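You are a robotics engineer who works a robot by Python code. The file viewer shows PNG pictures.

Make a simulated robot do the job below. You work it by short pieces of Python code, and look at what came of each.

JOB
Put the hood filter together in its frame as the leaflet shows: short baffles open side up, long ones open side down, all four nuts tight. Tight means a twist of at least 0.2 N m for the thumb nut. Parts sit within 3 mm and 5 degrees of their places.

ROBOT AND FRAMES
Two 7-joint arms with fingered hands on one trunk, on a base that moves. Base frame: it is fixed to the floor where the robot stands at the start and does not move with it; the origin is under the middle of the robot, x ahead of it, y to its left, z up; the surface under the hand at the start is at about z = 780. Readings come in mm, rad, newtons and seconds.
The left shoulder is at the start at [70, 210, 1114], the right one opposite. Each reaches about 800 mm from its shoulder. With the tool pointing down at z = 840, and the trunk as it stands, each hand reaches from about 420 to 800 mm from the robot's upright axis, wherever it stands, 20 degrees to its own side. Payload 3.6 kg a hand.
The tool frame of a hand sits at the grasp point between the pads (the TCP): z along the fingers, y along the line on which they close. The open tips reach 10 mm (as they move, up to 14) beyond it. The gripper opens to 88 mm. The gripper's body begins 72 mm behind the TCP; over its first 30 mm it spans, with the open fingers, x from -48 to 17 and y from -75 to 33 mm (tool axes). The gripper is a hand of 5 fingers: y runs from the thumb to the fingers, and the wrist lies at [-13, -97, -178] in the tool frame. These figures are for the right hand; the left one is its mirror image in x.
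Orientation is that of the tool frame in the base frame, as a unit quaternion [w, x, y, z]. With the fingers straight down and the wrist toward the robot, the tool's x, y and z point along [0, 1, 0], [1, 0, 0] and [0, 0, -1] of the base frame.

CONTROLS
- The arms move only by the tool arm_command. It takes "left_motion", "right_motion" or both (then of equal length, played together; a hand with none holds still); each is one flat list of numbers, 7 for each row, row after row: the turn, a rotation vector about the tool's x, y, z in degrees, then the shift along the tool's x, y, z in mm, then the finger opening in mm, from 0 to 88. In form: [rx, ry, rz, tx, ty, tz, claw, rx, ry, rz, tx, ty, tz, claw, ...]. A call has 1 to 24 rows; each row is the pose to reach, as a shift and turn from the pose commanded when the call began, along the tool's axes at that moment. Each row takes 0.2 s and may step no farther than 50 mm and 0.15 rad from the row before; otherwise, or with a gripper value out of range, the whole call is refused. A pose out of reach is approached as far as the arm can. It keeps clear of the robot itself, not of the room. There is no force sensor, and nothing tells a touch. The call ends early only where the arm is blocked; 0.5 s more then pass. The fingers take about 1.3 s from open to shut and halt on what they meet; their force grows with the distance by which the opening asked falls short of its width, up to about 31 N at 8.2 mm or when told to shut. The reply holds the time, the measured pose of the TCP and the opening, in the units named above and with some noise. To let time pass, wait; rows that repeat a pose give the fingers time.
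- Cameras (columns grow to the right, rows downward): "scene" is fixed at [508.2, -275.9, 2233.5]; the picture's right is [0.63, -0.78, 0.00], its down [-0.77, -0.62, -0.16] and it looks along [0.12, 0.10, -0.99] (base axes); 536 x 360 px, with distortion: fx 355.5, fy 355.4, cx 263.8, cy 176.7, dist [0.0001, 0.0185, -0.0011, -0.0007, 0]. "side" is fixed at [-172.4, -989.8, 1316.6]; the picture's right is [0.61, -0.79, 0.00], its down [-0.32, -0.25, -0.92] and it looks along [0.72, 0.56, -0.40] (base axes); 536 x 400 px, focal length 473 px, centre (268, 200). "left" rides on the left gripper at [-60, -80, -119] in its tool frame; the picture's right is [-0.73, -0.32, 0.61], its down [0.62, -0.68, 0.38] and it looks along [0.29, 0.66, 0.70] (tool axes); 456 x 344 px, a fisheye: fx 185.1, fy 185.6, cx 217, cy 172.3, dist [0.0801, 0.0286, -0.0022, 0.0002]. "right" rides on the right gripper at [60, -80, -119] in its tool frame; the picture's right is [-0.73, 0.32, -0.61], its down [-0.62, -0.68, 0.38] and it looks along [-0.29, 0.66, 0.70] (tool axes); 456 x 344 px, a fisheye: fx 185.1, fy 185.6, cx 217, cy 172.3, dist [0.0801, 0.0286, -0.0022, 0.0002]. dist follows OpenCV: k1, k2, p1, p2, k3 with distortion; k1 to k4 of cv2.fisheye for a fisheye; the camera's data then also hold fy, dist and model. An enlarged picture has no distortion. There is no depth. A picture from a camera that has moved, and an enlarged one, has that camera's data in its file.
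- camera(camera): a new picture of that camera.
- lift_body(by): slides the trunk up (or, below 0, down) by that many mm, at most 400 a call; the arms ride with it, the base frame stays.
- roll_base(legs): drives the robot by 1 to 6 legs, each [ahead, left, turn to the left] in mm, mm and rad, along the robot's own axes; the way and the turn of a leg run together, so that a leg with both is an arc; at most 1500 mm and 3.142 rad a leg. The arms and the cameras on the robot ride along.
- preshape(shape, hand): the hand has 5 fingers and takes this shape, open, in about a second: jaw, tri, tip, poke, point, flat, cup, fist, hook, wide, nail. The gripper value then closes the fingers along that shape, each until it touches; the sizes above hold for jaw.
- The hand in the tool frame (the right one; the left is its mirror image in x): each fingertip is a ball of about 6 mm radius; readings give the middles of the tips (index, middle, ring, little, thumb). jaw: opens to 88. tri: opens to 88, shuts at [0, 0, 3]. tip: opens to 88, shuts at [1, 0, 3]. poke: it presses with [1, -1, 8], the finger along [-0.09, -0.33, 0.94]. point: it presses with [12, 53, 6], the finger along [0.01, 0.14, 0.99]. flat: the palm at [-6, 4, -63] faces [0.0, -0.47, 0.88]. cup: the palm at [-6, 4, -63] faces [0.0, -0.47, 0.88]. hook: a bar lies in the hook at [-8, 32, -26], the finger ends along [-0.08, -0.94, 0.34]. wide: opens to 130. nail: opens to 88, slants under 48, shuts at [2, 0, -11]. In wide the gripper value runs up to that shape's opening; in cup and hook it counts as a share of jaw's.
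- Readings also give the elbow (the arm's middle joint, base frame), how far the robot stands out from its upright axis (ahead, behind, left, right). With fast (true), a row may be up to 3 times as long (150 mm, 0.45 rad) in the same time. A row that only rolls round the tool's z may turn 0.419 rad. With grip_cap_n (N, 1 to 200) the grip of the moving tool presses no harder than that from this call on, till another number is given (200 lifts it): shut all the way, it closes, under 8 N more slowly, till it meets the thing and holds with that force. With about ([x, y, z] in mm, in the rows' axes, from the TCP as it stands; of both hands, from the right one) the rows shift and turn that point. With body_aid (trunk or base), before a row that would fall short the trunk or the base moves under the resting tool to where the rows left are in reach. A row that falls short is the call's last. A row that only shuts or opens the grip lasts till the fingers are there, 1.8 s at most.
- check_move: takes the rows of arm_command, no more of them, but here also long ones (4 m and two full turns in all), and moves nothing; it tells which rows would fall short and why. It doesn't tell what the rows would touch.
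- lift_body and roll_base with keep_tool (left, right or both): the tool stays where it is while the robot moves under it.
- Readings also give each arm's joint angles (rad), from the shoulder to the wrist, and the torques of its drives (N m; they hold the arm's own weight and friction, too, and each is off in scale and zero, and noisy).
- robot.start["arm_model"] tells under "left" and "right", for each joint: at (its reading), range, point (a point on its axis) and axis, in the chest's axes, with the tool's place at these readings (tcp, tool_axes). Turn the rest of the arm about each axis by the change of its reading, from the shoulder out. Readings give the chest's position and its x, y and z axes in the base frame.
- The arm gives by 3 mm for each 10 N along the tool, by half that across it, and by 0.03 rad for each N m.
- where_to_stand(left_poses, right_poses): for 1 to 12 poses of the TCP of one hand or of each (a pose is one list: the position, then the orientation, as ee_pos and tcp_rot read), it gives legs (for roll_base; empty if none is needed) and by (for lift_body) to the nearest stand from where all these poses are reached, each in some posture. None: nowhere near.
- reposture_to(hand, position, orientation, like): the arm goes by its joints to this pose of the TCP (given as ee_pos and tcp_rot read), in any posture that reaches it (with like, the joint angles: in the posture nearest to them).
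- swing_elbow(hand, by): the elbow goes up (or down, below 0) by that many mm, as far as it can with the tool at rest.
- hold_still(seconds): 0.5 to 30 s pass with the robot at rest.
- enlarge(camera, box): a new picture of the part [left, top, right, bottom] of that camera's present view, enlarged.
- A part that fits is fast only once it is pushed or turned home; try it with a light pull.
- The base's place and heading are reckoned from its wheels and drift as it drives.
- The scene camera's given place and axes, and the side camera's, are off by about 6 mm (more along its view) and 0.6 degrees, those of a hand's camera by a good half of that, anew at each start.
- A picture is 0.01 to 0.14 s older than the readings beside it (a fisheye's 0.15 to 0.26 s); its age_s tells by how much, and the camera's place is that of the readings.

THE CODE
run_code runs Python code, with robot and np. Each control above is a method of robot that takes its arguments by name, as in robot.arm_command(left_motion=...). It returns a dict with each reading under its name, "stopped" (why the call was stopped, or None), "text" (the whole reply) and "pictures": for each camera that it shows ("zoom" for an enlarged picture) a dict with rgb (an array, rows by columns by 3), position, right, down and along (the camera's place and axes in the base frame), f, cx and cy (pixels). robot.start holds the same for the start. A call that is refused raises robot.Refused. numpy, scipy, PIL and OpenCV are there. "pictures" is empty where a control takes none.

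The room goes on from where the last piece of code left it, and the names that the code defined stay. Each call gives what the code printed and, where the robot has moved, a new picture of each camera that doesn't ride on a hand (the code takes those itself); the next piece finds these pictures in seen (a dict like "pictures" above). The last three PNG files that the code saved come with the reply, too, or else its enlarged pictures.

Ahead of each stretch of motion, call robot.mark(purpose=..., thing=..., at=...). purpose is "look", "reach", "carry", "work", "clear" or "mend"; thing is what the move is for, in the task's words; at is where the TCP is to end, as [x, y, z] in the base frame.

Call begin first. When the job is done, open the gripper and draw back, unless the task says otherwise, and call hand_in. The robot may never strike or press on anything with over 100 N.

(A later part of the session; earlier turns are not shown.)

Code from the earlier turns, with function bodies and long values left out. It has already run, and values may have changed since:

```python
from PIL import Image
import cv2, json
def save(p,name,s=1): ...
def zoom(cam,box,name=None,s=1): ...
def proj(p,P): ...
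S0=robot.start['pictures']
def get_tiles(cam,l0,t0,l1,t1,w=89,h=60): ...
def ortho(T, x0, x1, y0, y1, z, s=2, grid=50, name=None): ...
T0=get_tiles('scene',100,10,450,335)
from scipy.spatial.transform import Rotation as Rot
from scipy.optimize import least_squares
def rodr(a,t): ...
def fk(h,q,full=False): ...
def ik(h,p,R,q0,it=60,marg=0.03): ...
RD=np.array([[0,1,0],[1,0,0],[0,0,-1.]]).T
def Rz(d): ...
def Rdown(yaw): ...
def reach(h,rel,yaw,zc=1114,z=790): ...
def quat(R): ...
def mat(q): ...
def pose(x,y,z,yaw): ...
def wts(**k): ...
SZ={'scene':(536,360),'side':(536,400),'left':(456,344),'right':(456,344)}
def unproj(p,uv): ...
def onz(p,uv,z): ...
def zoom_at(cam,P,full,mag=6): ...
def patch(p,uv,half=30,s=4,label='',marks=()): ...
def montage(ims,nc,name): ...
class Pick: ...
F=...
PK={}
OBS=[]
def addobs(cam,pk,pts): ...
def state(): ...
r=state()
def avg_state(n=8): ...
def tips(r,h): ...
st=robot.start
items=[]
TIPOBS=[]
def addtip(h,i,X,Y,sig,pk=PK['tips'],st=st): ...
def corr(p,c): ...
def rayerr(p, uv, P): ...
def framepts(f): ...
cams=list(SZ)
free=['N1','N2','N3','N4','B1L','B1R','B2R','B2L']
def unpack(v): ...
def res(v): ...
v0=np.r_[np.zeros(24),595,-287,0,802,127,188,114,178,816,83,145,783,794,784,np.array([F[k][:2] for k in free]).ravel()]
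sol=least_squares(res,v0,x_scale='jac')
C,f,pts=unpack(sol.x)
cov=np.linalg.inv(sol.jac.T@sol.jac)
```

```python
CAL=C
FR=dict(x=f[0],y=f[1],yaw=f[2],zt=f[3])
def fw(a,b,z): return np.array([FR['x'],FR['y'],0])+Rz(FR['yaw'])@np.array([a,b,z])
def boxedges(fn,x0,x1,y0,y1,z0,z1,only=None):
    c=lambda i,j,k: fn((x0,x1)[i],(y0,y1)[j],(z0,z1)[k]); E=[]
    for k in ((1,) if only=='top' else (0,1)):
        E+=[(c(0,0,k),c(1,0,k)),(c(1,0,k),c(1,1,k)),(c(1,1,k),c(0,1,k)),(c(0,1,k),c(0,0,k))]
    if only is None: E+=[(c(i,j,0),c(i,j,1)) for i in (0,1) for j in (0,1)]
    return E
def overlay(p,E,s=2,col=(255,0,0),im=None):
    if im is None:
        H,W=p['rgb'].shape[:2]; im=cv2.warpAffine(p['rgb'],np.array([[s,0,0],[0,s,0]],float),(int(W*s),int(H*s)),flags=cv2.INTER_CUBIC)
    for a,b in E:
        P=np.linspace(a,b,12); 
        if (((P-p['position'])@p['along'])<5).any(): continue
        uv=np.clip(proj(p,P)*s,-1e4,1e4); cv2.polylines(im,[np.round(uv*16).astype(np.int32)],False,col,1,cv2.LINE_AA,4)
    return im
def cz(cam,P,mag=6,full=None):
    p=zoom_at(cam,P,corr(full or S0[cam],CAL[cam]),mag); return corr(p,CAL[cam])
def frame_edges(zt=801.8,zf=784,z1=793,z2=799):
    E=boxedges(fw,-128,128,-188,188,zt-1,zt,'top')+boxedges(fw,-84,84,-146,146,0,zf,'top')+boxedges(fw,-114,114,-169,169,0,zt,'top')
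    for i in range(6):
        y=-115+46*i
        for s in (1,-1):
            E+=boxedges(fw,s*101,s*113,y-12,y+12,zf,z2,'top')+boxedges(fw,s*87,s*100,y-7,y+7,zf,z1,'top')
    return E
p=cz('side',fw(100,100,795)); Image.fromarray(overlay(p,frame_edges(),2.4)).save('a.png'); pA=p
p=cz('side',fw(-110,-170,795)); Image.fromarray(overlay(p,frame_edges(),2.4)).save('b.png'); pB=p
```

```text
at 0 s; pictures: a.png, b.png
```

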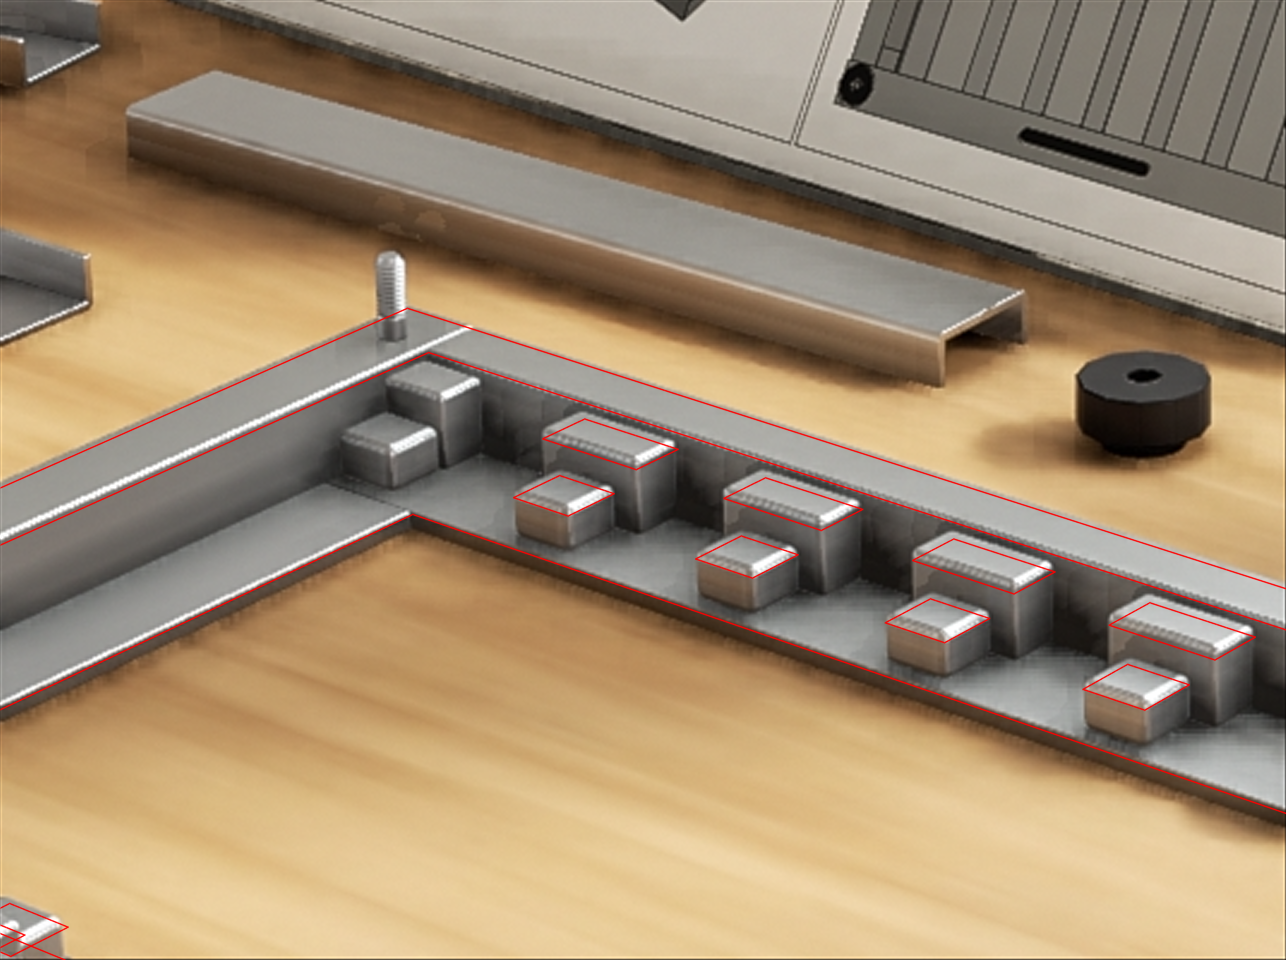

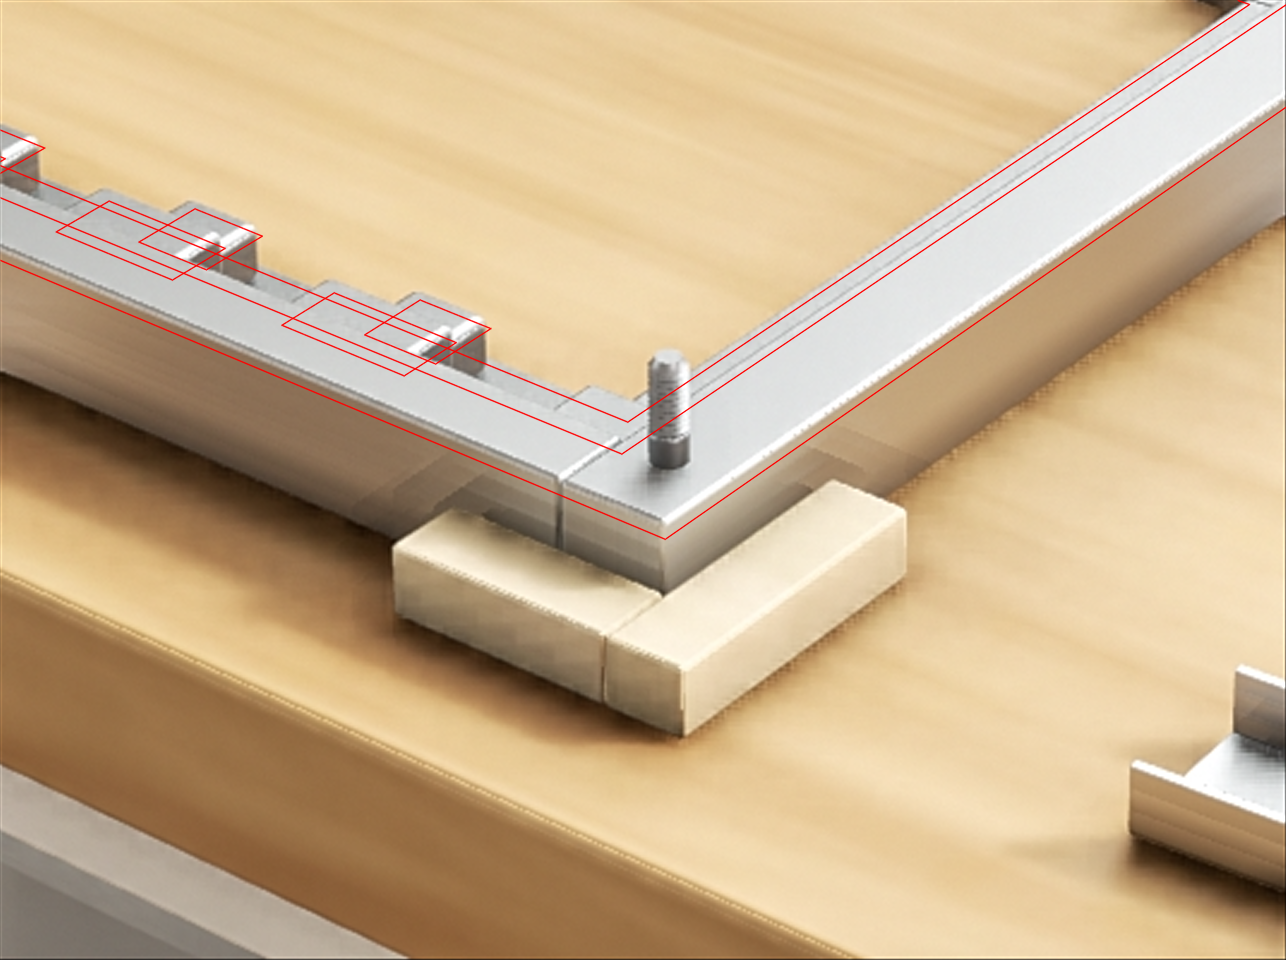

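```python
def rawz(p,cam):
    q=dict(p); 
    for k in ('position','right','down','along'): q[k]=S0[cam][k]
    return q
OBS=[o for o in OBS if not (o[0]=='scene' and o[1][0]=='c')]
sol=least_squares(res,sol.x,x_scale='jac',loss='soft_l1'); C,f,pts=unpack(sol.x)
for c in cams: print(c,np.degrees(C[c][:3]),C[c][3:])
print(f,sol.x[36:38])
print([ (cam,k,round(float(np.linalg.norm(rayerr(corr(p,C[cam]),uv,pts[k]))),2)) for cam,k,p,uv in OBS if np.linalg.norm(rayerr(corr(p,C[cam]),uv,pts[k]))>0.35])
CAL=C; FR=dict(x=f[0],y=f[1],yaw=f[2],zt=f[3])
pA=corr(rawz(pA,'side'),C['side']);pB=corr(rawz(pB,'side'),C['side'])
def zat(p,uv,xy):
    d=unproj(p,uv); o=p['position']; t=(np.array(xy[:2])-o[:2])@d[:2]/(d[:2]@d[:2]); return o[2]+t*d[2]
def vh(p,top,bot,ztop=None,zbot=None,s=2.4):
    top=np.array(top)/s;bot=np.array(bot)/s
    if zbot is not None: P=onz(p,bot,zbot); return P,zat(p,top,P)
    P=onz(p,top,ztop); return P,zat(p,bot,P)
print('stud base',zat(pA,np.array([394,334])/2.4,pts['stFL']),zat(pB,np.array([669,459])/2.4,pts['stNR']), 'thread start',zat(pB,np.array([669,432])/2.4,pts['stNR']))
print('floor thick',vh(pA,(411,514),(411,527),ztop=f[11]))
print('L3',vh(pA,(941,336),(941,387),zbot=781.5),'S7',vh(pB,(1132,764),(1130,831),zbot=781.5))
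print('tooth small',vh(pA,(567,508),(568,547),zbot=f[11]),'tall',vh(pA,(636,458),(638,531),zbot=f[11]))
print('nut',zat(pA,np.array([1143,376])/2.4,pts['N1']), 'body',vh(pA,(1078,378),(1079,420),ztop=795), 'bottom centre',zat(pA,np.array([1143,440])/2.4,pts['N1']))
T0c=[corr(t,CAL['scene']) for t in T0]
im=ortho(T0c,450,740,-495,-90,800,s=3.4,grid=0)
def odraw(im,E,x1,y1,s,col=(255,0,0)):
    for a,b in E:
        cv2.line(im,(int(((y1-a[1])*s-.5)*16),int(((x1-a[0])*s-.5)*16)),(int(((y1-b[1])*s-.5)*16),int(((x1-b[0])*s-.5)*16)),col,1,cv2.LINE_AA,4)
    return im
def toz(p,E,z): return [(onz(p,proj(p,a),z),onz(p,proj(p,b),z)) for a,b in E]
Image.fromarray(odraw(im,toz(T0c[0],frame_edges(f[3],f[11],794,800.5),800),740,-90,3.4)).save('a.png')
```

```text
scene [-0.05  0.13  0.18] [ 0.87  1.86 -5.23]
side [-0.31  0.03  0.11] [ 1.16 -0.9   0.86]
left [-0.11 -0.01  0.1 ] [0.5 0.7 5.7]
right [-0.09 -0.01 -0.17] [-0.32 -1.34 -0.05]
[ 593.5  -292.92    0.16  802.75  127.84  187.55  113.95  177.96  820.95   83.88  146.03  784.82] [795.42 786.03]
[('side', 'stFR', 0.41), ('side', 'cNR', 3.42), ('side', 'wFL', 0.4), ('side', 'wFR', 0.4)]
stud base 804.0565231988229 803.9737735684204 thread start 808.4715606948175
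floor thick (array([ 676.55, -146.9 ,  784.82]), np.float64(782.0835342075904))
L3 (array([ 792.7, -183. ,  781.5]), np.float64(792.6526480836029)) S7 (array([ 471.66, -557.8 ,  781.5 ]), np.float64(792.3942302806096))
tooth small (array([ 683.63, -181.21,  784.82]), np.float64(792.9417039376423)) tall (array([ 697.27, -186.82,  784.82]), np.float64(800.0569303802673))
nut 795.0702121930018 body (array([ 788.41, -221.89,  795.  ]), np.float64(785.966791001927)) bottom centre 781.2818991418956
at 0 s; pictures: a.png
```

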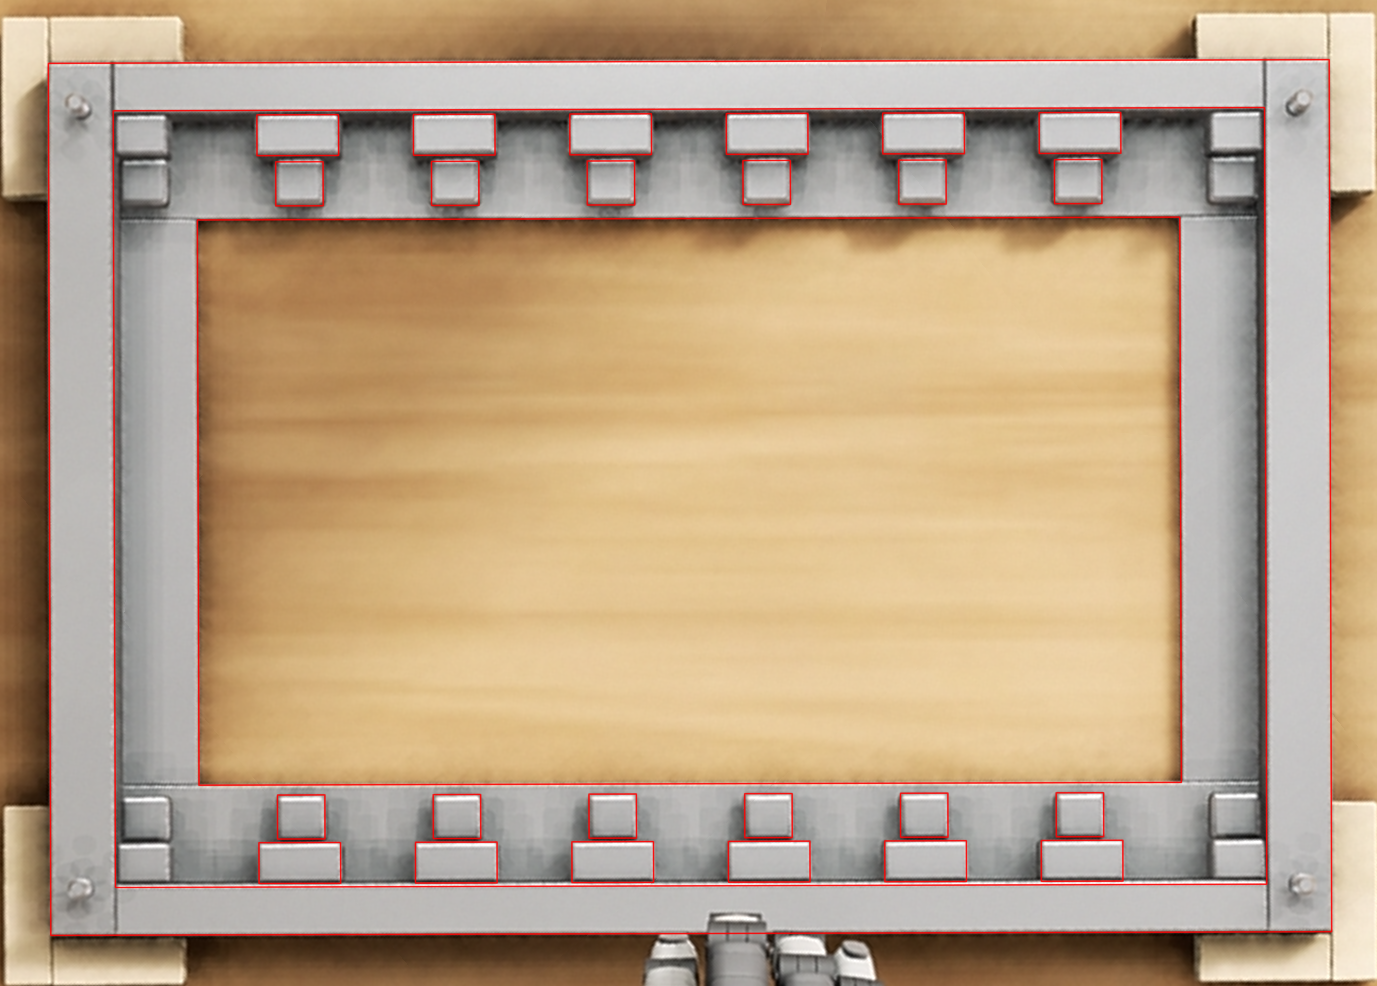

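```python
ZT=781.7
from scipy.ndimage import map_coordinates, gaussian_filter1d
def sample(T,P):
    P=np.asarray(P,float); out=np.zeros(P.shape[:-1]+(3,)); best=np.full(P.shape[:-1],-1.)
    for p in ([T] if isinstance(T,dict) else T):
        uv=proj(p,P); H,W=p['rgb'].shape[:2]
        m=np.minimum(np.minimum(uv[...,0],W-1-uv[...,0]),np.minimum(uv[...,1],H-1-uv[...,1])); sel=(m>best)&(m>0)
        if not sel.any(): continue
        for c in range(3): out[sel,c]=map_coordinates(p['rgb'][...,c].astype(float),[uv[sel][:,1],uv[sel][:,0]],order=1)
        best[sel]=m[sel]
    return out
def grayness(c): return (c[...,2]+3)/(c[...,0]+3)
def fitrect(T,x,y,yaw,L,W,z,rng=8):
    # long axis along local y
    for it in range(3):
        R=Rz(yaw); c=np.array([x,y,z]); ts=np.arange(-rng,rng+.01,.1); off={}
        def edge(base,n):
            P=c+(base[:,None,:]+ts[None,:,None]*np.array(n))@R.T
            g=grayness(sample(T,P)).mean(0); d=-gaussian_filter1d(g,4,order=1); return ts[np.argmax(d)]
        for s in (1,-1):
            for e in (1,-1):
                b=np.array([[s*W/2,e*t,0] for t in np.linspace(L/2-45,L/2-5,20)]); off[s,e]=edge(b,[s,0,0])
            b=np.array([[t,s*L/2,0] for t in np.linspace(-W/2+5,W/2-5,15)]); off[s]=edge(b,[0,s,0])
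        a=(off[1,1]-off[-1,1])/2; b=(off[1,-1]-off[-1,-1])/2
        d=R@np.array([(a+b)/2,(off[1]-off[-1])/2,0]); x+=d[0];y+=d[1]; yaw+=np.degrees((b-a)/(L-50))
        Wm=W+sum(off[s,e] for s in (1,-1) for e in (1,-1))/2; Lm=L+off[1]+off[-1]; rng=4
    return np.array([x,y,yaw,Lm,Wm])
G={'S1':(799,189,8.5),'S2':(700,82,0.5),'S3':(636,92,10.5),'S4':(797,-503,-1.5),'S5':(907,-495,5),'S6':(972,-650,2),'S7':(491,-656,3),
   'L1':(470,77,-0.5),'L2':(536,82,-8),'L3':(802,-71,2.5),'L4':(971,-415,-1.5),'L5':(682,-643,0.5),'L6':(631,-648,-0.5)}
PART={}
for k,(x,y,a) in G.items():
    PART[k]=fitrect(T0c,x,y,a,200 if k[0]=='S' else 224,30,ZT+11); print(k,PART[k])
def pedges(P,L,W,z0,z1,only='top'):
    return boxedges(lambda a,b,z: np.array([P[0],P[1],0])+Rz(P[2])@np.array([a,b,z]),-W/2,W/2,-L/2,L/2,z0,z1,only)
E=sum([pedges(P,200 if k[0]=='S' else 224,30,ZT,ZT+11) for k,P in PART.items()],[])
Image.fromarray(odraw(ortho(T0c,440,850,-200,310,ZT+11,s=2.2,grid=0),E,850,310,2.2)).save('a.png')
Image.fromarray(odraw(ortho(T0c,450,1010,-790,-280,ZT+11,s=2,grid=0),E,1010,-280,2)).save('b.png')
```

```text
S1 [798.98 188.44   8.77 199.7   30.9 ]
S2 [702.23  81.22   0.71 198.8   30.6 ]
S3 [638.22  91.14  10.6  198.8   30.45]
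S4 [ 797.99 -502.63   -1.94  198.8    30.7 ]
S5 [ 908.55 -494.41    4.92  199.2    30.8 ]
S6 [ 973.35 -650.05    1.96  199.2    30.9 ]
S7 [ 490.86 -655.16    3.65  198.8    30.65]
L1 [470.4  77.5  -0.9 225.   30.4]
L2 [536.23  81.87  -8.23 225.    30.3 ]
L3 [803.12 -70.25   2.2  224.8   30.3 ]
L4 [ 972.04 -415.23   -1.8   225.     30.35]
L5 [ 681.9  -642.6     0.17  224.6    30.85]
L6 [ 629.93 -647.44   -1.18  224.5    30.6 ]
at 0 s; pictures: a.png, b.png
```

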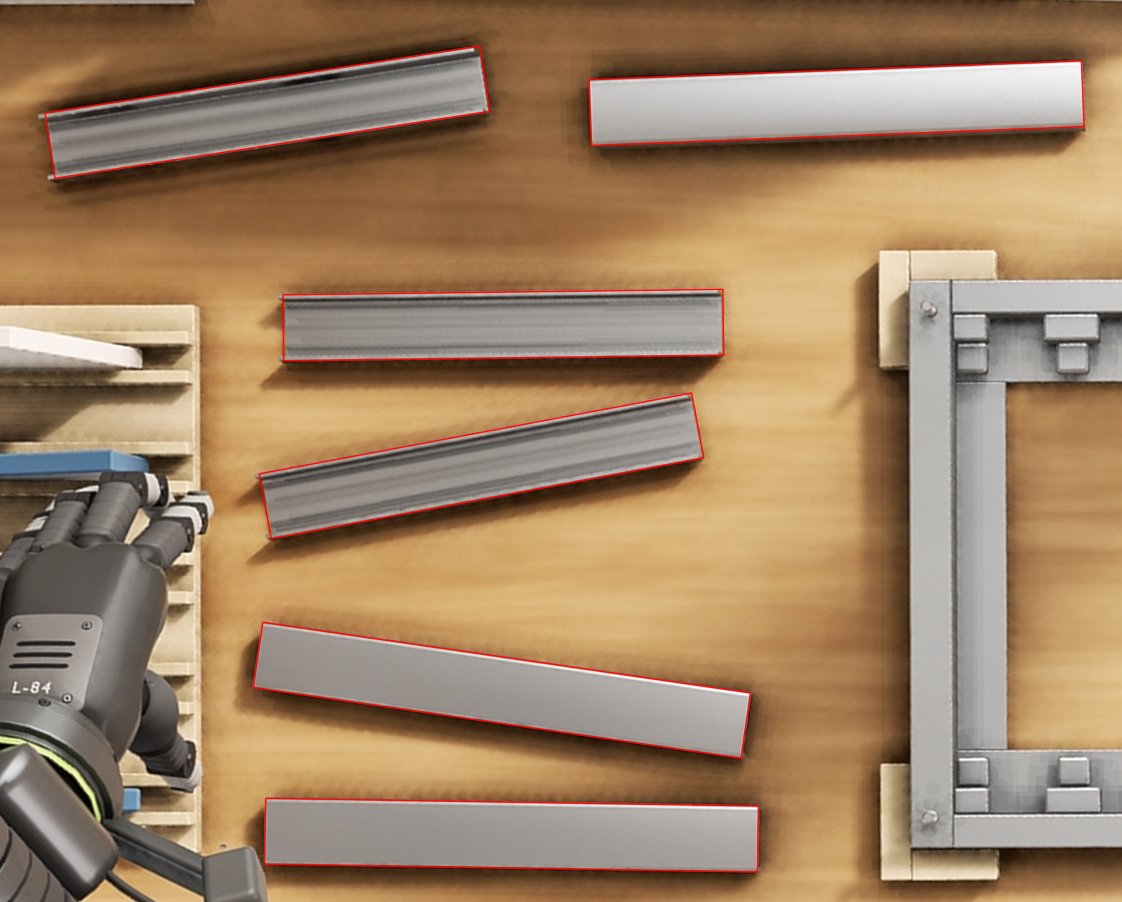

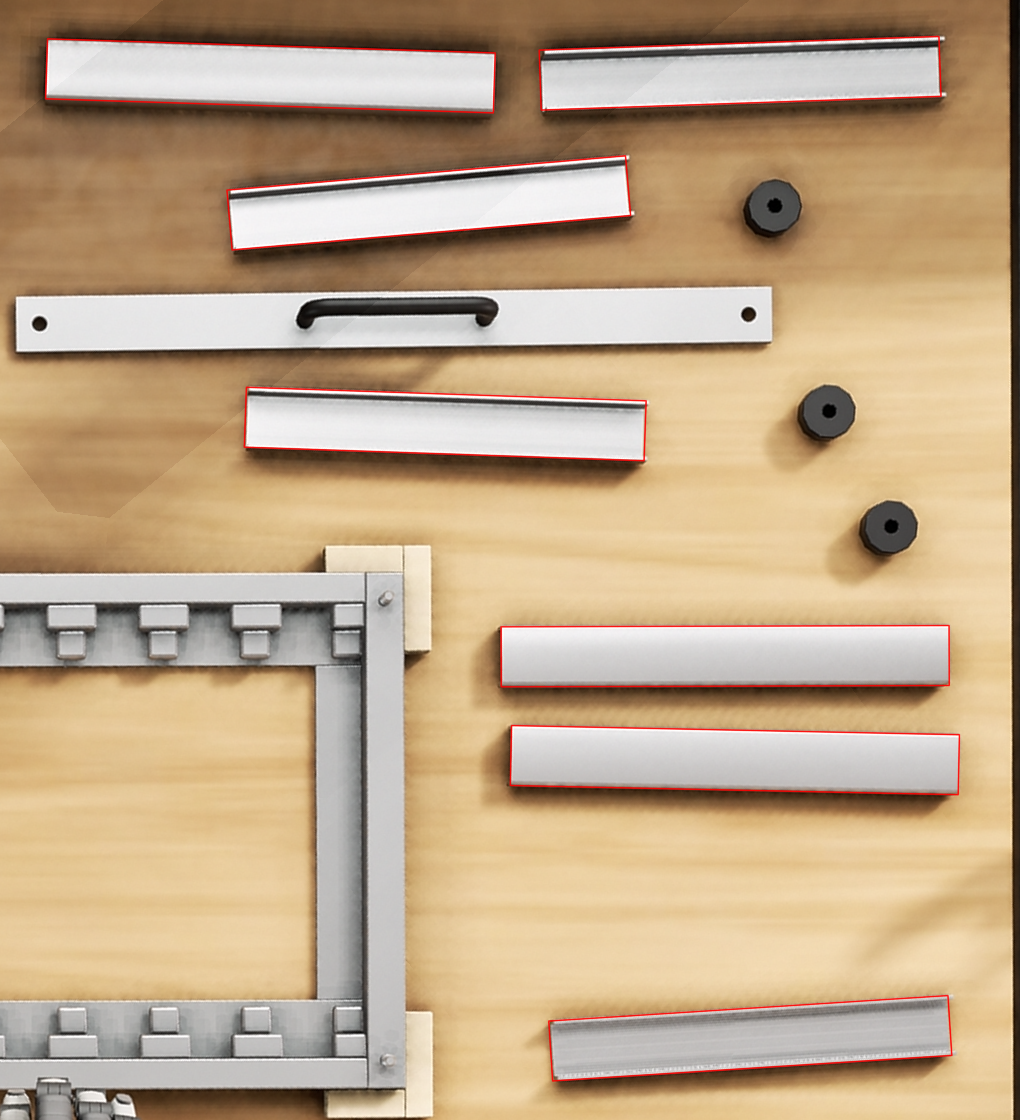

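```python
cs=T0c[0]['position']
for k,P in PART.items():
    if k[0]=='S':   # the ends were fitted on the floor of the channel
        ax=Rz(P[2])[:2,1]; P[:2]+=ax*((P[:2]-cs[:2])@ax)*9.3/1440
from scipy.spatial.transform import Slerp
CMD={h:[np.array(st[h+'_ee_pos']),mat(st[h+'_tcp_rot']),88.0] for h in ('left','right')}
LAST=st; LOG=[]
def row(c,p,R,g):
    return list(np.degrees(Rot.from_matrix(c[1].T@R).as_rotvec()))+list(c[1].T@(np.asarray(p,float)-c[0]))+[float(g)]
def chk(h,poses,off=(0,0,0),quiet=False):
    rows=[]
    for x,y,z,yaw in poses: rows+=row(CMD[h],np.array([x,y,z])-np.array(off),Rdown(yaw),50)
    r=robot.check_move(**{h+'_motion':[float(v) for v in rows]})
    if not quiet: print(h,r['text'][:500])
    return r
def cyc(k,slot_y,yawp):
    P=PART[k]; return [(P[0],P[1],860,P[2]),(P[0],P[1],792,P[2]),(P[0],P[1],850,P[2]),(593,slot_y,850,yawp),(593,slot_y,795,yawp),(593,slot_y,850,yawp)]
A=(130,-250,0)
r=chk('right',cyc('S7',-155,90)+cyc('S4',-201,90),A); print(r.keys())
chk('right',cyc('S7',-293,90)+cyc('S4',-431,90),A)
chk('left',cyc('S3',-431,-90)+cyc('S2',-385,-90)+cyc('S1',-339,-90),A)
chk('left',cyc('S3',-247,-90)+cyc('S2',-201,-90)+cyc('S1',-155,-90),A)
B=(260,-330,0)
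chk('right',cyc('S5',-247,90)+cyc('S6',-293,90)+cyc('L4',-270,90),B)
chk('right',cyc('L6',-362,90)+cyc('L5',-408,90),B)
chk('left',cyc('L3',-270,-90)+cyc('L2',-224,-90)+cyc('L1',-178,-90),B)
```

```text
right every row is in reach
right fingertips at the last pose, as now bent (base frame): [[457.0, 97.0, 847.0], [471.0, 98.0, 847.0], [485.0, 98.0, 850.0], [498.0, 96.0, 866.0], [462.0, -2.0, 849.0]]
dict_keys(['stopped', 'text', 'every row is in reach', 'right fingertips at the last pose, as now bent (base frame)', 'pictures'])
right every row is in reach
right fingertips at the last pose, as now bent (base frame): [[457.0, -133.0, 848.0], [471.0, -132.0, 847.0], [485.0, -132.0, 850.0], [498.0, -134.0, 866.0], [463.0, -232.0, 849.0]]
left every row is in reach
left fingertips at the last pose, as now bent (base frame): [[458.0, -138.0, 848.0], [472.0, -139.0, 847.0], [486.0, -139.0, 850.0], [499.0, -137.0, 866.0], [463.0, -39.0, 849.0]]
left every row is in reach
left fingertips at the last pose, as now bent (base frame): [[459.0, 46.0, 848.0], [473.0, 45.0, 847.0], [487.0, 45.0, 850.0], [500.0, 47.0, 866.0], [464.0, 145.0, 849.0]]
right right hand would fall short: row 1, 2, 3, 4, 5, 6, 7, 8, 9, 10, 11, 12, 13, 14, 15, 16, 17, 18 (row 1: joint 1, 2 at its end (1 is at the shoulder); short by 39.0 mm and 0.017 rad; another posture of the arm reaches the last pose; with body_aid the robot looks for a place from which the rows are in reach)
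right fingertips at the last pose, as now bent (base frame): [[327.0, 108.0, 847.0], [341.0, 109.0, 846.0], [355.0, 109.0, 849.0], [368.0, 107.0, 865.0], [332.0, 9.0, 848.0]]
right right hand would fall short: row 4 (row 4: joint 4 at its end (1 is at the shoulder); short by 228.0 mm and 1.239 rad; another posture of the arm reaches the last pose; with body_aid the robot looks for a place from which the rows are in reach)
right fingertips at the last pose, as now bent (base frame): [[327.0, -30.0, 847.0], [341.0, -29.0, 846.0], [355.0, -29.0, 850.0], [368.0, -31.0, 866.0], [332.0, -129.0, 849.0]]
left left hand would fall short: row 7, 13, 14, 15, 16 (row 7: joint 4 at its end (1 is at the shoulder); short by 259.0 mm and 1.03 rad; another posture of the arm reaches the last pose; with body_aid the robot looks for a place from which the rows are in reach)
left fingertips at the last pose, as now bent (base frame): [[329.0, 103.0, 847.0], [343.0, 102.0, 847.0], [357.0, 102.0, 850.0], [370.0, 104.0, 866.0], [334.0, 202.0, 849.0]]
at 0 s; pictures: scene, side
```

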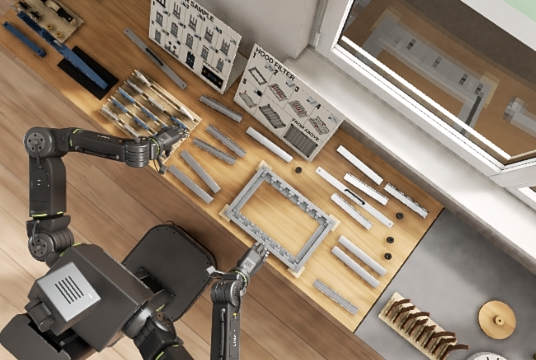

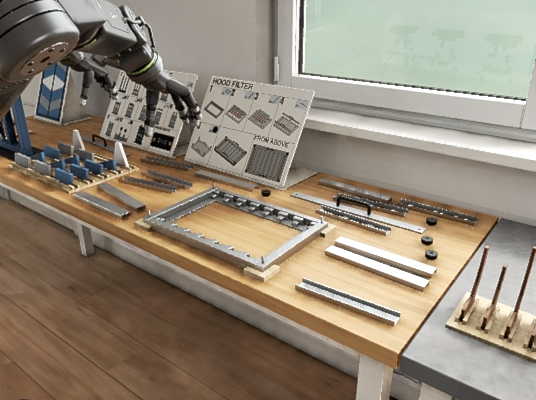

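```python
def brief(r,hs=('left','right')):
    print('t',r['t'],'stopped',r['stopped'],'base',r['robot x, y, heading'],'chest',r['chest position'])
    for h in hs:
        R=mat(r[h+'_tcp_rot']); e=Rot.from_matrix(R@RD.T).as_euler('ZYX',degrees=True)
        print(' ',h,r[h+'_ee_pos'],'ypr',e,'w',r[h+'_gripper_width'],'q',r[h+'_joint angles'],'elb',r[h+'_elbow'])
def sync(r,hs=('left','right')):
    for h in hs: CMD[h][0]=np.array(r[h+'_ee_pos'],float); CMD[h][1]=mat(r[h+'_tcp_rot'])
robot.mark(purpose='reach',thing='short baffle',at=[491,-657,792])
r=robot.roll_base(legs=[[130,-250,0]]); brief(r); print(r['pictures'].keys()); R1=r
r=robot.preshape(shape='tri',hand='right'); brief(r); print(r['right_fingertips'],r['pictures'].keys()); LAST=r; sync(r)
```

```text
t 2.7 stopped None base [131.9, -252.6, 0.004] chest [132.7, -250.1, 1113.7]
  left [680.9, -109.9, 1045.4] ypr [0.32 0.16 0.  ] w 87.8 q [1.854, 0.754, -1.573, 1.869, 1.241, -1.414, 1.143] elb [433.5, 151.4, 1179.9]
  right [549.0, -540.2, 1071.1] ypr [ 0.32 -0.    0.16] w 87.6 q [0.124, 2.135, 0.141, 2.299, 1.679, -0.929, 0.883] elb [211.9, -719.5, 1281.9]
dict_keys([])
t 3.6 stopped None base [131.9, -252.6, 0.004] chest [132.9, -250.5, 1113.7]
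  left [681.3, -110.2, 1045.4] ypr [0.32 0.08 0.08] w 87.8 q [1.854, 0.754, -1.573, 1.869, 1.241, -1.414, 1.143] elb [433.2, 149.3, 1181.4]
  right [549.3, -540.5, 1071.0] ypr [ 0.32 -0.    0.16] w 86.3 q [0.124, 2.135, 0.141, 2.299, 1.679, -0.929, 0.883] elb [211.9, -719.5, 1281.9]
[[6.8, 48.9, 1.3], [-6.4, 50.3, 3.0], [-20.7, -5.4, -42.3], [-31.0, -7.2, -47.5], [0.4, -50.7, 0.8]] dict_keys([])
at 4 s; pictures: scene, side
```

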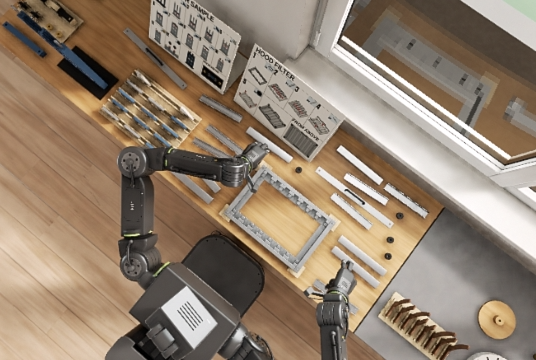

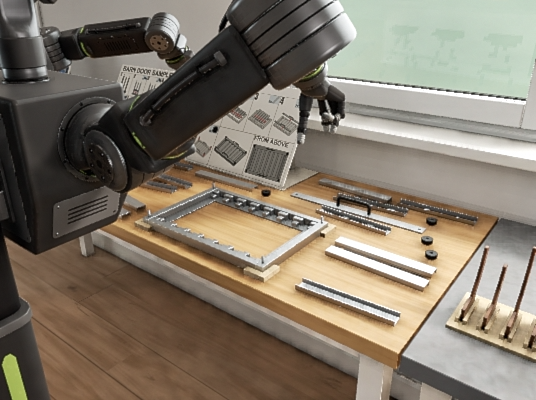

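```python
D=np.zeros(4)  # odometry -> world: tx,ty,tz,theta(deg) about the frame centre
C0=np.array([593.5,-293,0])
def o2w(p,d=None): d=D if d is None else d; return Rz(d[3])@(np.asarray(p,float)-C0)+C0+d[:3]
def w2o(p,d=None): d=D if d is None else d; return Rz(-d[3])@(np.asarray(p,float)-C0-d[:3])+C0
def wpic(p,cam,d=None,cal=None):
    q=corr(p,(cal or CAL)[cam]); d=D if d is None else d
    if cam in('left','right'):
        q['position']=o2w(q['position'],d)
        for k in('right','down','along'): q[k]=Rz(d[3])@q[k]
    q['raw']=p; q['cam']=cam
    return q
def full(cam): return wpic(robot.camera(camera=cam)['pictures'][cam],cam)
def wz(cam,P,mag=6,fl=None):
    return wpic(zoom_at(cam,P,fl or full(cam),mag),cam)
def planeimg(p,P,half=15,s=8,R=np.eye(3)):
    t=(np.arange(2*half*s)+.5)/s-half; X,Y=np.meshgrid(-t,-t,indexing='ij')
    return sample(p,np.asarray(P)+np.stack([X,Y,0*X],-1)@R.T),X,Y
def findhole(p,P,half=15,rad=3.6):
    im,X,Y=planeimg(p,P,half); g=im.mean(-1); s=8
    n=int(6.5*s); yy,xx=np.mgrid[-n:n+1,-n:n+1]/s; rr=np.hypot(xx,yy)
    k=(rr>rad+.3)*(rr<6.4)*1.; k/=k.sum(); k2=(rr<rad-.3)*1.; k-=k2/k2.sum()
    sc=cv2.filter2D(np.log(g+8),-1,k); sc[:n]=sc[-n:]=-9; sc[:,:n]=sc[:,-n:]=-9
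    i,j=np.unravel_index(np.argmax(sc),sc.shape); cx,cy=X[i,j],Y[i,j]
    for _ in range(3):
        r=np.hypot(X-cx,Y-cy); lo=np.median(g[r<2]); hi=np.median(g[(r>5)&(r<6.4)])
        w=np.clip((hi-g)/(hi-lo)*2-.5,0,1)*(r<5.2); cx=(w*X).sum()/w.sum(); cy=(w*Y).sum()/w.sum()
    im=im.astype(np.uint8).copy(); cv2.drawMarker(im,(int((half-cy)*s),int((half-cx)*s)),(255,0,0),0,9,1)
    return np.asarray(P)+[cx,cy,0],sc.max(),im
HOBS=[]; STAND=1
def sight(cam,ks,name=None,mag=5):
    fl=full(cam); ims=[]; out=[]
    for k in ks:
        u,v=proj(fl,pts[k])
        if not(10<u<446 and 10<v<334): continue
        p=wz(cam,pts[k],mag,fl); Q,sc,im=findhole(p,pts[k]); cv2.putText(im,f'{cam} {k}',(3,12),0,.45,(0,0,255),1); ims.append(im)
        print(cam,k,Q-pts[k],round(sc,2)); out.append((cam,k,p['raw'],proj(p,Q),STAND))
    return out,ims,fl
o1,i1,f1=sight('left',['N1','B1L','B1R','N2','N3','N4']); o2,i2,f2=sight('right',['N1','B1L','B1R','N2','N3','N4'])
montage(i1+i2,6,'a.png'); Image.fromarray(np.hstack([f1['rgb'],f2['rgb']])).save('b.png')
```

```text
left N1 [-0.54  4.41  0.  ] 2.28
left B1L [-0.65  4.87  0.  ] 1.63
left B1R [-0.89  8.85  0.  ] 1.03
left N2 [-1.18  9.02  0.  ] 1.25
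code19:27: RuntimeWarning: invalid value encountered in divide
  w=np.clip((hi-g)/(hi-lo)*2-.5,0,1)*(r<5.2); cx=(w*X).sum()/w.sum(); cy=(w*Y).sum()/w.sum()
numpy/_core/fromnumeric.py:3860: RuntimeWarning: Mean of empty slice.
  return _methods._mean(a, axis=axis, dtype=dtype,
numpy/_core/_methods.py:144: RuntimeWarning: invalid value encountered in scalar divide
  ret = ret.dtype.type(ret / rcount)
Traceback (most recent call last):
  File "code19", line 39, in <module>
    o1,i1,f1=sight('left',['N1','B1L','B1R','N2','N3','N4']); o2,i2,f2=sight('right',['N1','B1L','B1R','N2','N3','N4'])
             ~~~~~^^^^^^^^^^^^^^^^^^^^^^^^^^^^^^^^^^^^^^^^^^
  File "code19", line 36, in sight
    p=wz(cam,pts[k],mag,fl); Q,sc,im=findhole(p,pts[k]); cv2.putText(im,f'{cam} {k}',(3,12),0,.45,(0,0,255),1); ims.append(im)
                                     ~~~~~~~~^^^^^^^^^^
  File "code19", line 28, in findhole
    im=im.astype(np.uint8).copy(); cv2.drawMarker(im,(int((half-cy)*s),int((half-cx)*s)),(255,0,0),0,9,1)
                                                      ~~~^^^^^^^^^^^^^
ValueError: cannot convert float NaN to integer
at 4 s; pictures: 147_zoom.png, 148_zoom.png, 149_zoom.png
```

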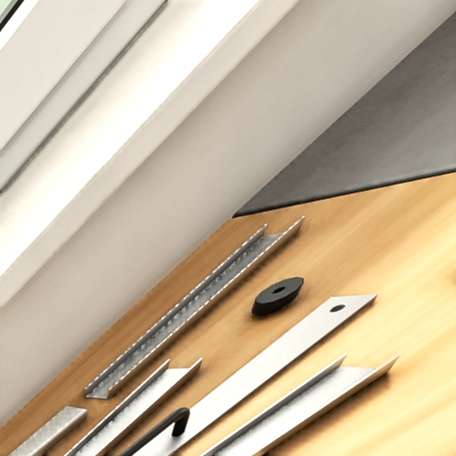

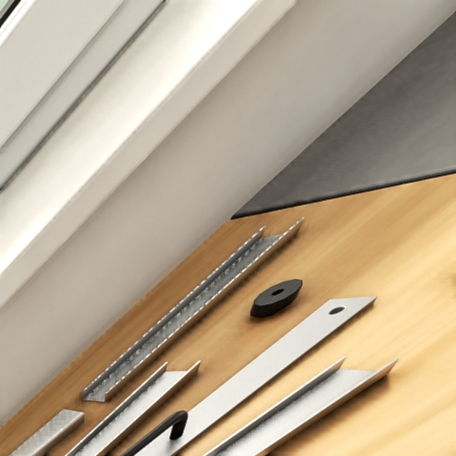

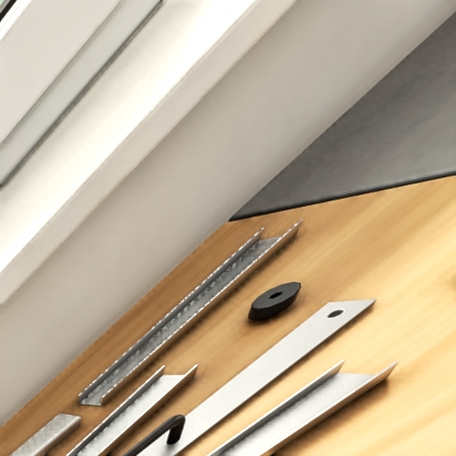

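```python
def offaxis(p,P): d=np.asarray(P)-p['position']; return np.degrees(np.arccos(d@p['along']/np.linalg.norm(d)))
def sight(cam,ks,mag=5):
    fl=full(cam); ims=[]; out=[]
    for k in ks:
        u,v=proj(fl,pts[k])
        if not(10<u<446 and 10<v<334) or offaxis(fl,pts[k])>58: continue
        p=wz(cam,pts[k],mag,fl)
        try: Q,sc,im=findhole(p,pts[k])
        except Exception: continue
        cv2.putText(im,f'{cam} {k}',(3,12),0,.45,(0,0,255),1); ims.append(im)
        print(cam,k,Q-pts[k],round(sc,2)); out.append((cam,k,p['raw'],proj(p,Q),STAND))
    return out,ims,fl
o1,i1,f1=sight('left',['N1','B1L','B1R','N2','N3','N4']); o2,i2,f2=sight('right',['N1','B1L','B1R','N2','N3','N4'])
montage(i1+i2,6,'a.png')
items=[]
for cam,fl in (('left',f1),('right',f2)):
    for k in ('stFL','stFR','stNL','stNR','wFL','wFR'):
        u,v=proj(fl,pts[k])
        if 10<u<446 and 10<v<334 and offaxis(fl,pts[k])<58:
            p=wz(cam,pts[k],6,fl); items.append((cam+' '+k,p,proj(p,pts[k]),[proj(p,pts[k])]))
pk=Pick(items,5,'b.png',half=40,sc=3)
```

```text
left N1 [-0.54  4.41  0.  ] 2.3
left B1L [-0.65  4.87  0.  ] 1.7
right N1 [1.8  3.52 0.  ] 1.44
right B1L [2.47 3.39 0.  ] 1.59
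right B1R [3.36 2.05 0.  ] 1.66
right N2 [ 6.63 -2.79  0.  ] 0.47
right N3 [3.28 1.89 0.  ] 1.77
right N4 [3.   1.83 0.  ] 1.82
at 4 s; pictures: a.png, b.png
```

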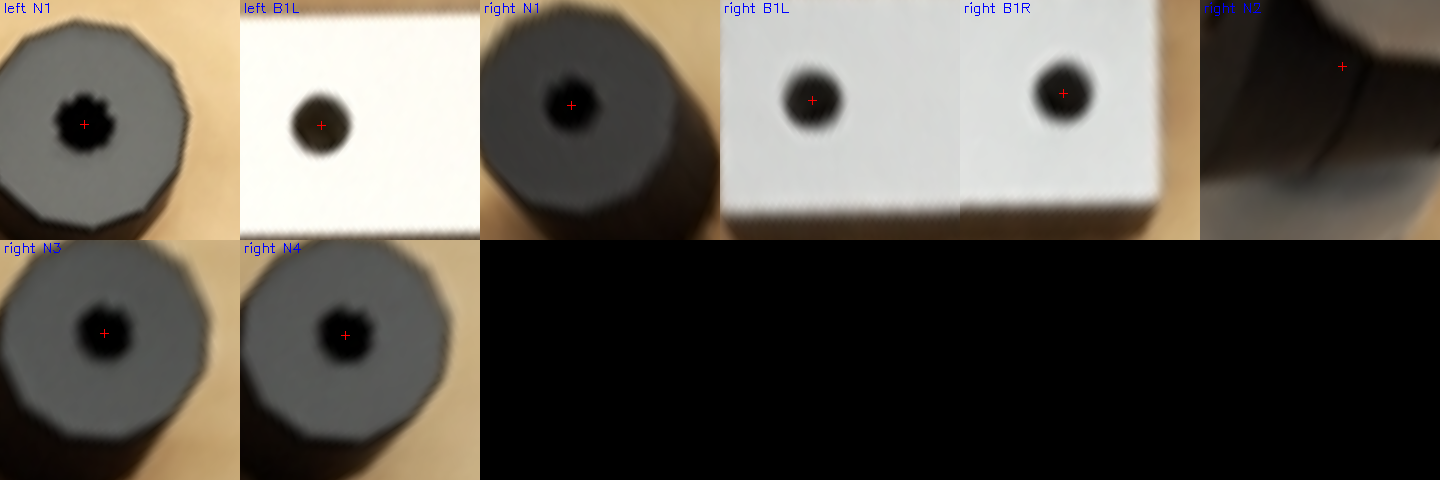

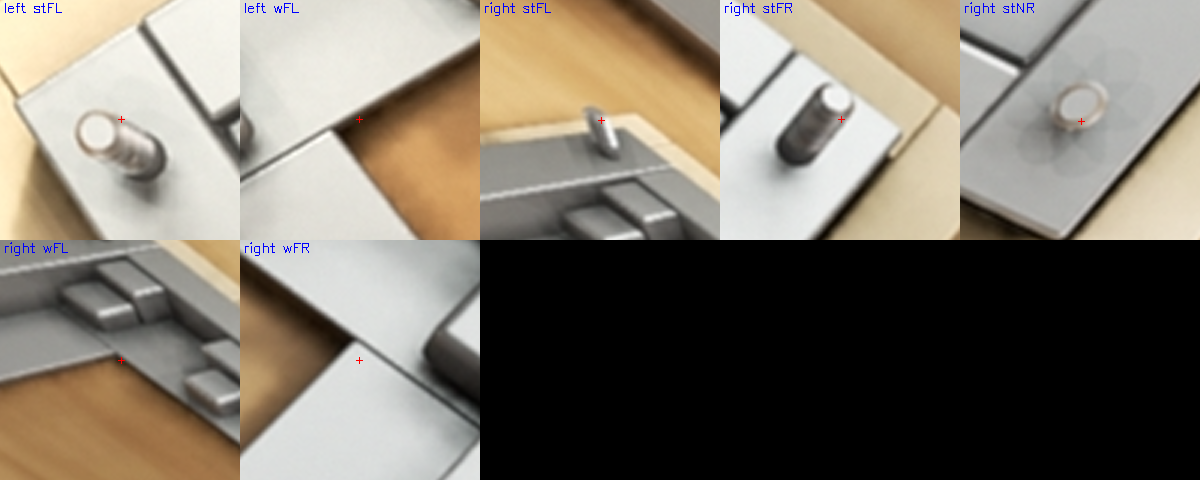

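```python
HOBS=[(c,k,p,uv,0) for c,k,p,uv in OBS if c in('left','right') and k[0]!='c']
HOBS+=o1+[o for o in o2 if o[1]!='N2']
def addh(pk,P):
    for X,Y in P:
        lab,p,uv=pk.get(X,Y); c,k=lab.split(); HOBS.append((c,k,p['raw'],uv,STAND))
addh(pk,[(97,131),(330,129),(834,98),(1078,104),(117,353),(355,341)])
HTIP=[t for t in TIPOBS if t[0] in('left','right')]
XOBS=[]   # (stand, odometry point, world point, sigma)
DS={}
def refit(verbose=True):
    global D
    snaps=sorted({(c,tuple(p['position'])) for c,k,p,uv,s in HOBS}); ns=STAND+1
    def un(v): return {'left':v[:6],'right':v[6:12]},[np.r_[v[13+3*s:15+3*s],v[12],v[15+3*s]] for s in range(ns)],v[13+3*ns:].reshape(-1,6)
    def rs(v):
        cal,ds,nz=un(v); R=[]
        for c,k,p,uv,s in HOBS:
            q=wpic(p,c,ds[s],{c:cal[c]+nz[snaps.index((c,tuple(p['position'])))]}); R.append(rayerr(q,uv,pts[k] if isinstance(k,str) else k)/0.3)
        for c,P,p,uv,sig in HTIP: R.append(rayerr(corr(p,cal[c]),uv,P)/sig)
        for s,po,pw,sig in XOBS: R.append((o2w(po,ds[s])-pw)/sig)
        for c in cal: R.append(cal[c]/np.array([.005]*3+[2,2,3]))
        R.append((nz/np.array([.0012]*3+[.35]*3)).ravel()); R.append(ds[0]/np.array([1,1,1,.1]))
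        return np.concatenate(R)
    s=least_squares(rs,np.zeros(13+3*ns+6*len(snaps)),x_scale='jac',loss='soft_l1'); cal,ds,nz=un(s.x)
    CAL.update(cal); D=ds[-1]; sd=np.sqrt(np.diag(np.linalg.inv(s.jac.T@s.jac)))
    if verbose:
        for c in cal: print(c,np.degrees(cal[c][:3]),cal[c][3:])
        print('D',ds,'sd',sd[12],sd[10+3*ns:13+3*ns],'cost',round(s.cost,1),len(s.fun))
refit()
def smooth_path(P0,R0,g0,wps,vmax=42,wmax=0.13,blend=35):
    # wps: (p,R,g); a polyline with rounded corners, eased at both ends
    Ps=[np.asarray(P0,float)]+[np.asarray(w[0],float) for w in wps]; Rs=[R0]+[w[1] for w in wps]; Gs=[g0]+[w[2] for w in wps]
    rv=[np.zeros(3)]; L=[0]
    for i in range(1,len(Ps)):
        a=Rot.from_matrix(Rs[i]@Rs[i-1].T).magnitude(); L.append(L[-1]+max(np.linalg.norm(Ps[i]-Ps[i-1]),a/wmax*vmax,1e-3))
    L=np.array(L); n=max(int(L[-1]),8); s=np.linspace(0,L[-1],n+1)
    P=np.stack([np.interp(s,L,np.array(Ps)[:,j]) for j in range(3)],1); Q=Slerp(L,Rot.from_matrix(np.array(Rs)))(s).as_quat()
    for i in range(1,len(Q)):
        if Q[i]@Q[i-1]<0: Q[i]*=-1
    X=np.hstack([P,Q,np.interp(s,L,Gs)[:,None]]); k=min(int(blend/2),n//2-1)
    if k>0 and len(wps)>1:
        Xp=np.vstack([2*X[0]-X[k:0:-1],X,2*X[-1]-X[-2:-k-2:-1]]); X=np.stack([np.convolve(Xp[:,j],np.ones(2*k+1)/(2*k+1),'valid') for j in range(8)],1)
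    N=1
    while True:
        v=np.minimum(1,np.minimum((np.arange(N)+1)/2.2,(N-np.arange(N))/2.8))
        if v.sum()*vmax>=L[-1]: break
        N+=1
    u=np.cumsum(v)/v.sum()*n; Y=np.stack([np.interp(u,np.arange(n+1),X[:,j]) for j in range(8)],1)
    return [(y[:3],Rot.from_quat(y[3:7]).as_matrix(),float(np.clip(y[7],0,88))) for y in Y]
def play(paths,check=False,**kw):
    global LAST
    n=max(len(v) for v in paths.values()); paths={h:v+[v[-1]]*(n-len(v)) for h,v in paths.items()}
    nch=int(np.ceil(n/24)); sz=int(np.ceil(n/nch))
    for i in range(0,n,sz):
        a={h+'_motion':[float(x) for w in v[i:i+sz] for x in row(CMD[h],*w)] for h,v in paths.items()}
        if check or i==0:
            t=robot.check_move(**a)['text']
            if 'fall short' in t: print('NOT RUN:',t[:400]); raise RuntimeError('short')
            if check=='only': print('ok'); return
        r=robot.arm_command(**a,**kw); LAST=r
        for h,v in paths.items(): w=v[min(i+sz,n)-1]; CMD[h]=[w[0].copy(),w[1].copy(),w[2]]
        if r['stopped']: print('STOPPED',r['stopped'],r['text'][:600]); sync(r,paths.keys()); raise RuntimeError('stopped')
    for h in paths:
        e=np.array(r[h+'_ee_pos'])-CMD[h][0]; er=np.degrees(Rot.from_matrix(mat(r[h+'_tcp_rot'])@CMD[h][1].T).as_rotvec())
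        LOG.append((h,r['t'],e,er)); 
        if VERB: print(f"{h} t={r['t']} rows={n} world",o2w(r[h+'_ee_pos']),'err',e,'rot',er,'w',r[h+'_gripper_width'])
    return r
VERB=True
def W(x,y,z,yaw,g): return (w2o([x,y,z]),Rdown(yaw-D[3]),g)
def plan(h,wps,**k): return smooth_path(*CMD[h],wps,**k)
def go(h,wps,check=False,cap=None,**k): return play({h:plan(h,wps,**k)},check,**({'grip_cap_n':cap} if cap else {}))
P=PART['S7']
robot.mark(purpose='reach',thing='short baffle',at=[P[0],P[1],793])
r=go('right',[W(P[0],P[1],880,P[2],50),W(P[0],P[1],812,P[2],44)]); print(r['right_fingertips'],r['pictures'].keys()); brief(r,['right'])
```

```text
left [-0.18 -0.09  0.09] [ 0.48 -0.35  3.53]
right [-0.13 -0.03 -0.18] [-0.41 -1.33  0.94]
D [array([-0.36,  0.67,  0.4 , -0.  ]), array([-0.95, -2.29,  0.4 , -0.14])] sd 0.7708402443064362 [0.89 0.69 0.11] cost 14.1 130
right t=6.7 rows=9 world [ 491.88 -660.05  812.1 ] err [ 0.87 -2.47  0.1 ] rot [-0.09  0.24 -0.06] w 43.7
[[6.9, 28.0, 3.3], [-8.6, 28.3, 2.7], [-21.3, -6.4, -46.1], [-30.9, -6.9, -51.8], [0.4, -28.5, 2.4]] dict_keys([])
t 6.7 stopped None base [131.9, -252.6, 0.004] chest [132.7, -252.5, 1114.2]
  right [493.7, -658.0, 811.7] ypr [ 3.73  0.25 -0.07] w 43.7 q [0.538, 1.852, -1.187, 2.234, 0.681, -0.421, 1.004] elb [181.1, -763.7, 1171.7]
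at 7 s; pictures: scene, side
```

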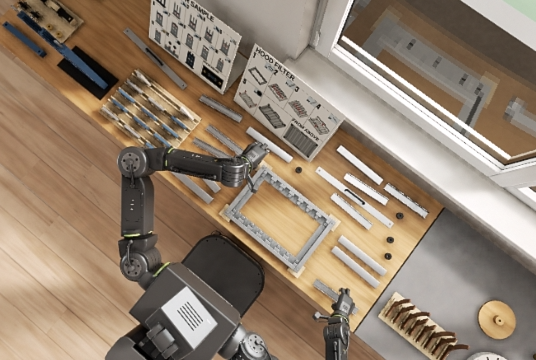

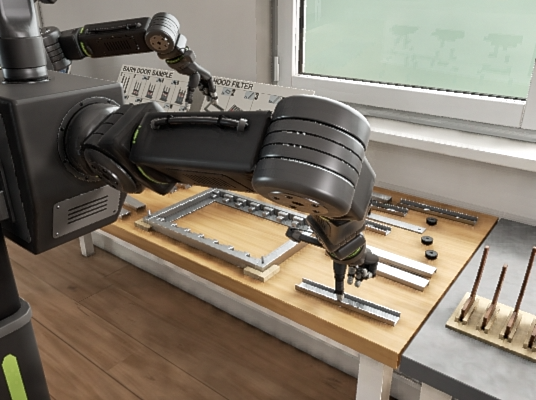

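```python
def wtips(h,r=None): r=r or LAST; return np.array([o2w(t) for t in tips(r,h)])
def circ(p,P,rad):
    d=P-p['position']; d/=np.linalg.norm(d); a=np.cross(d,[0,0,1.]); a/=np.linalg.norm(a); b=np.cross(d,a)
    c=[P+rad*(np.cos(t)*a+np.sin(t)*b) for t in np.linspace(0,2*np.pi,17)]; return list(zip(c[:-1],c[1:]))
def tipE(p,h): return sum([circ(p,t,6) for t in wtips(h)[[0,1,4]]],[])
c=np.array([P[0],P[1],800]); E=pedges(P,200,30,ZT,ZT+11.5,None)
ps=wz('side',c+[0,0,10],5); Image.fromarray(overlay(ps,E+tipE(ps,'right'),2)).save('a.png')
fl=full('right'); ph=wz('right',c,2.2,fl); Image.fromarray(overlay(ph,E+tipE(ph,'right'),2)).save('b.png')
Image.fromarray(overlay(fl,E,2)).save('c.png')
```

```text
at 7 s; pictures: a.png, b.png, c.png
```

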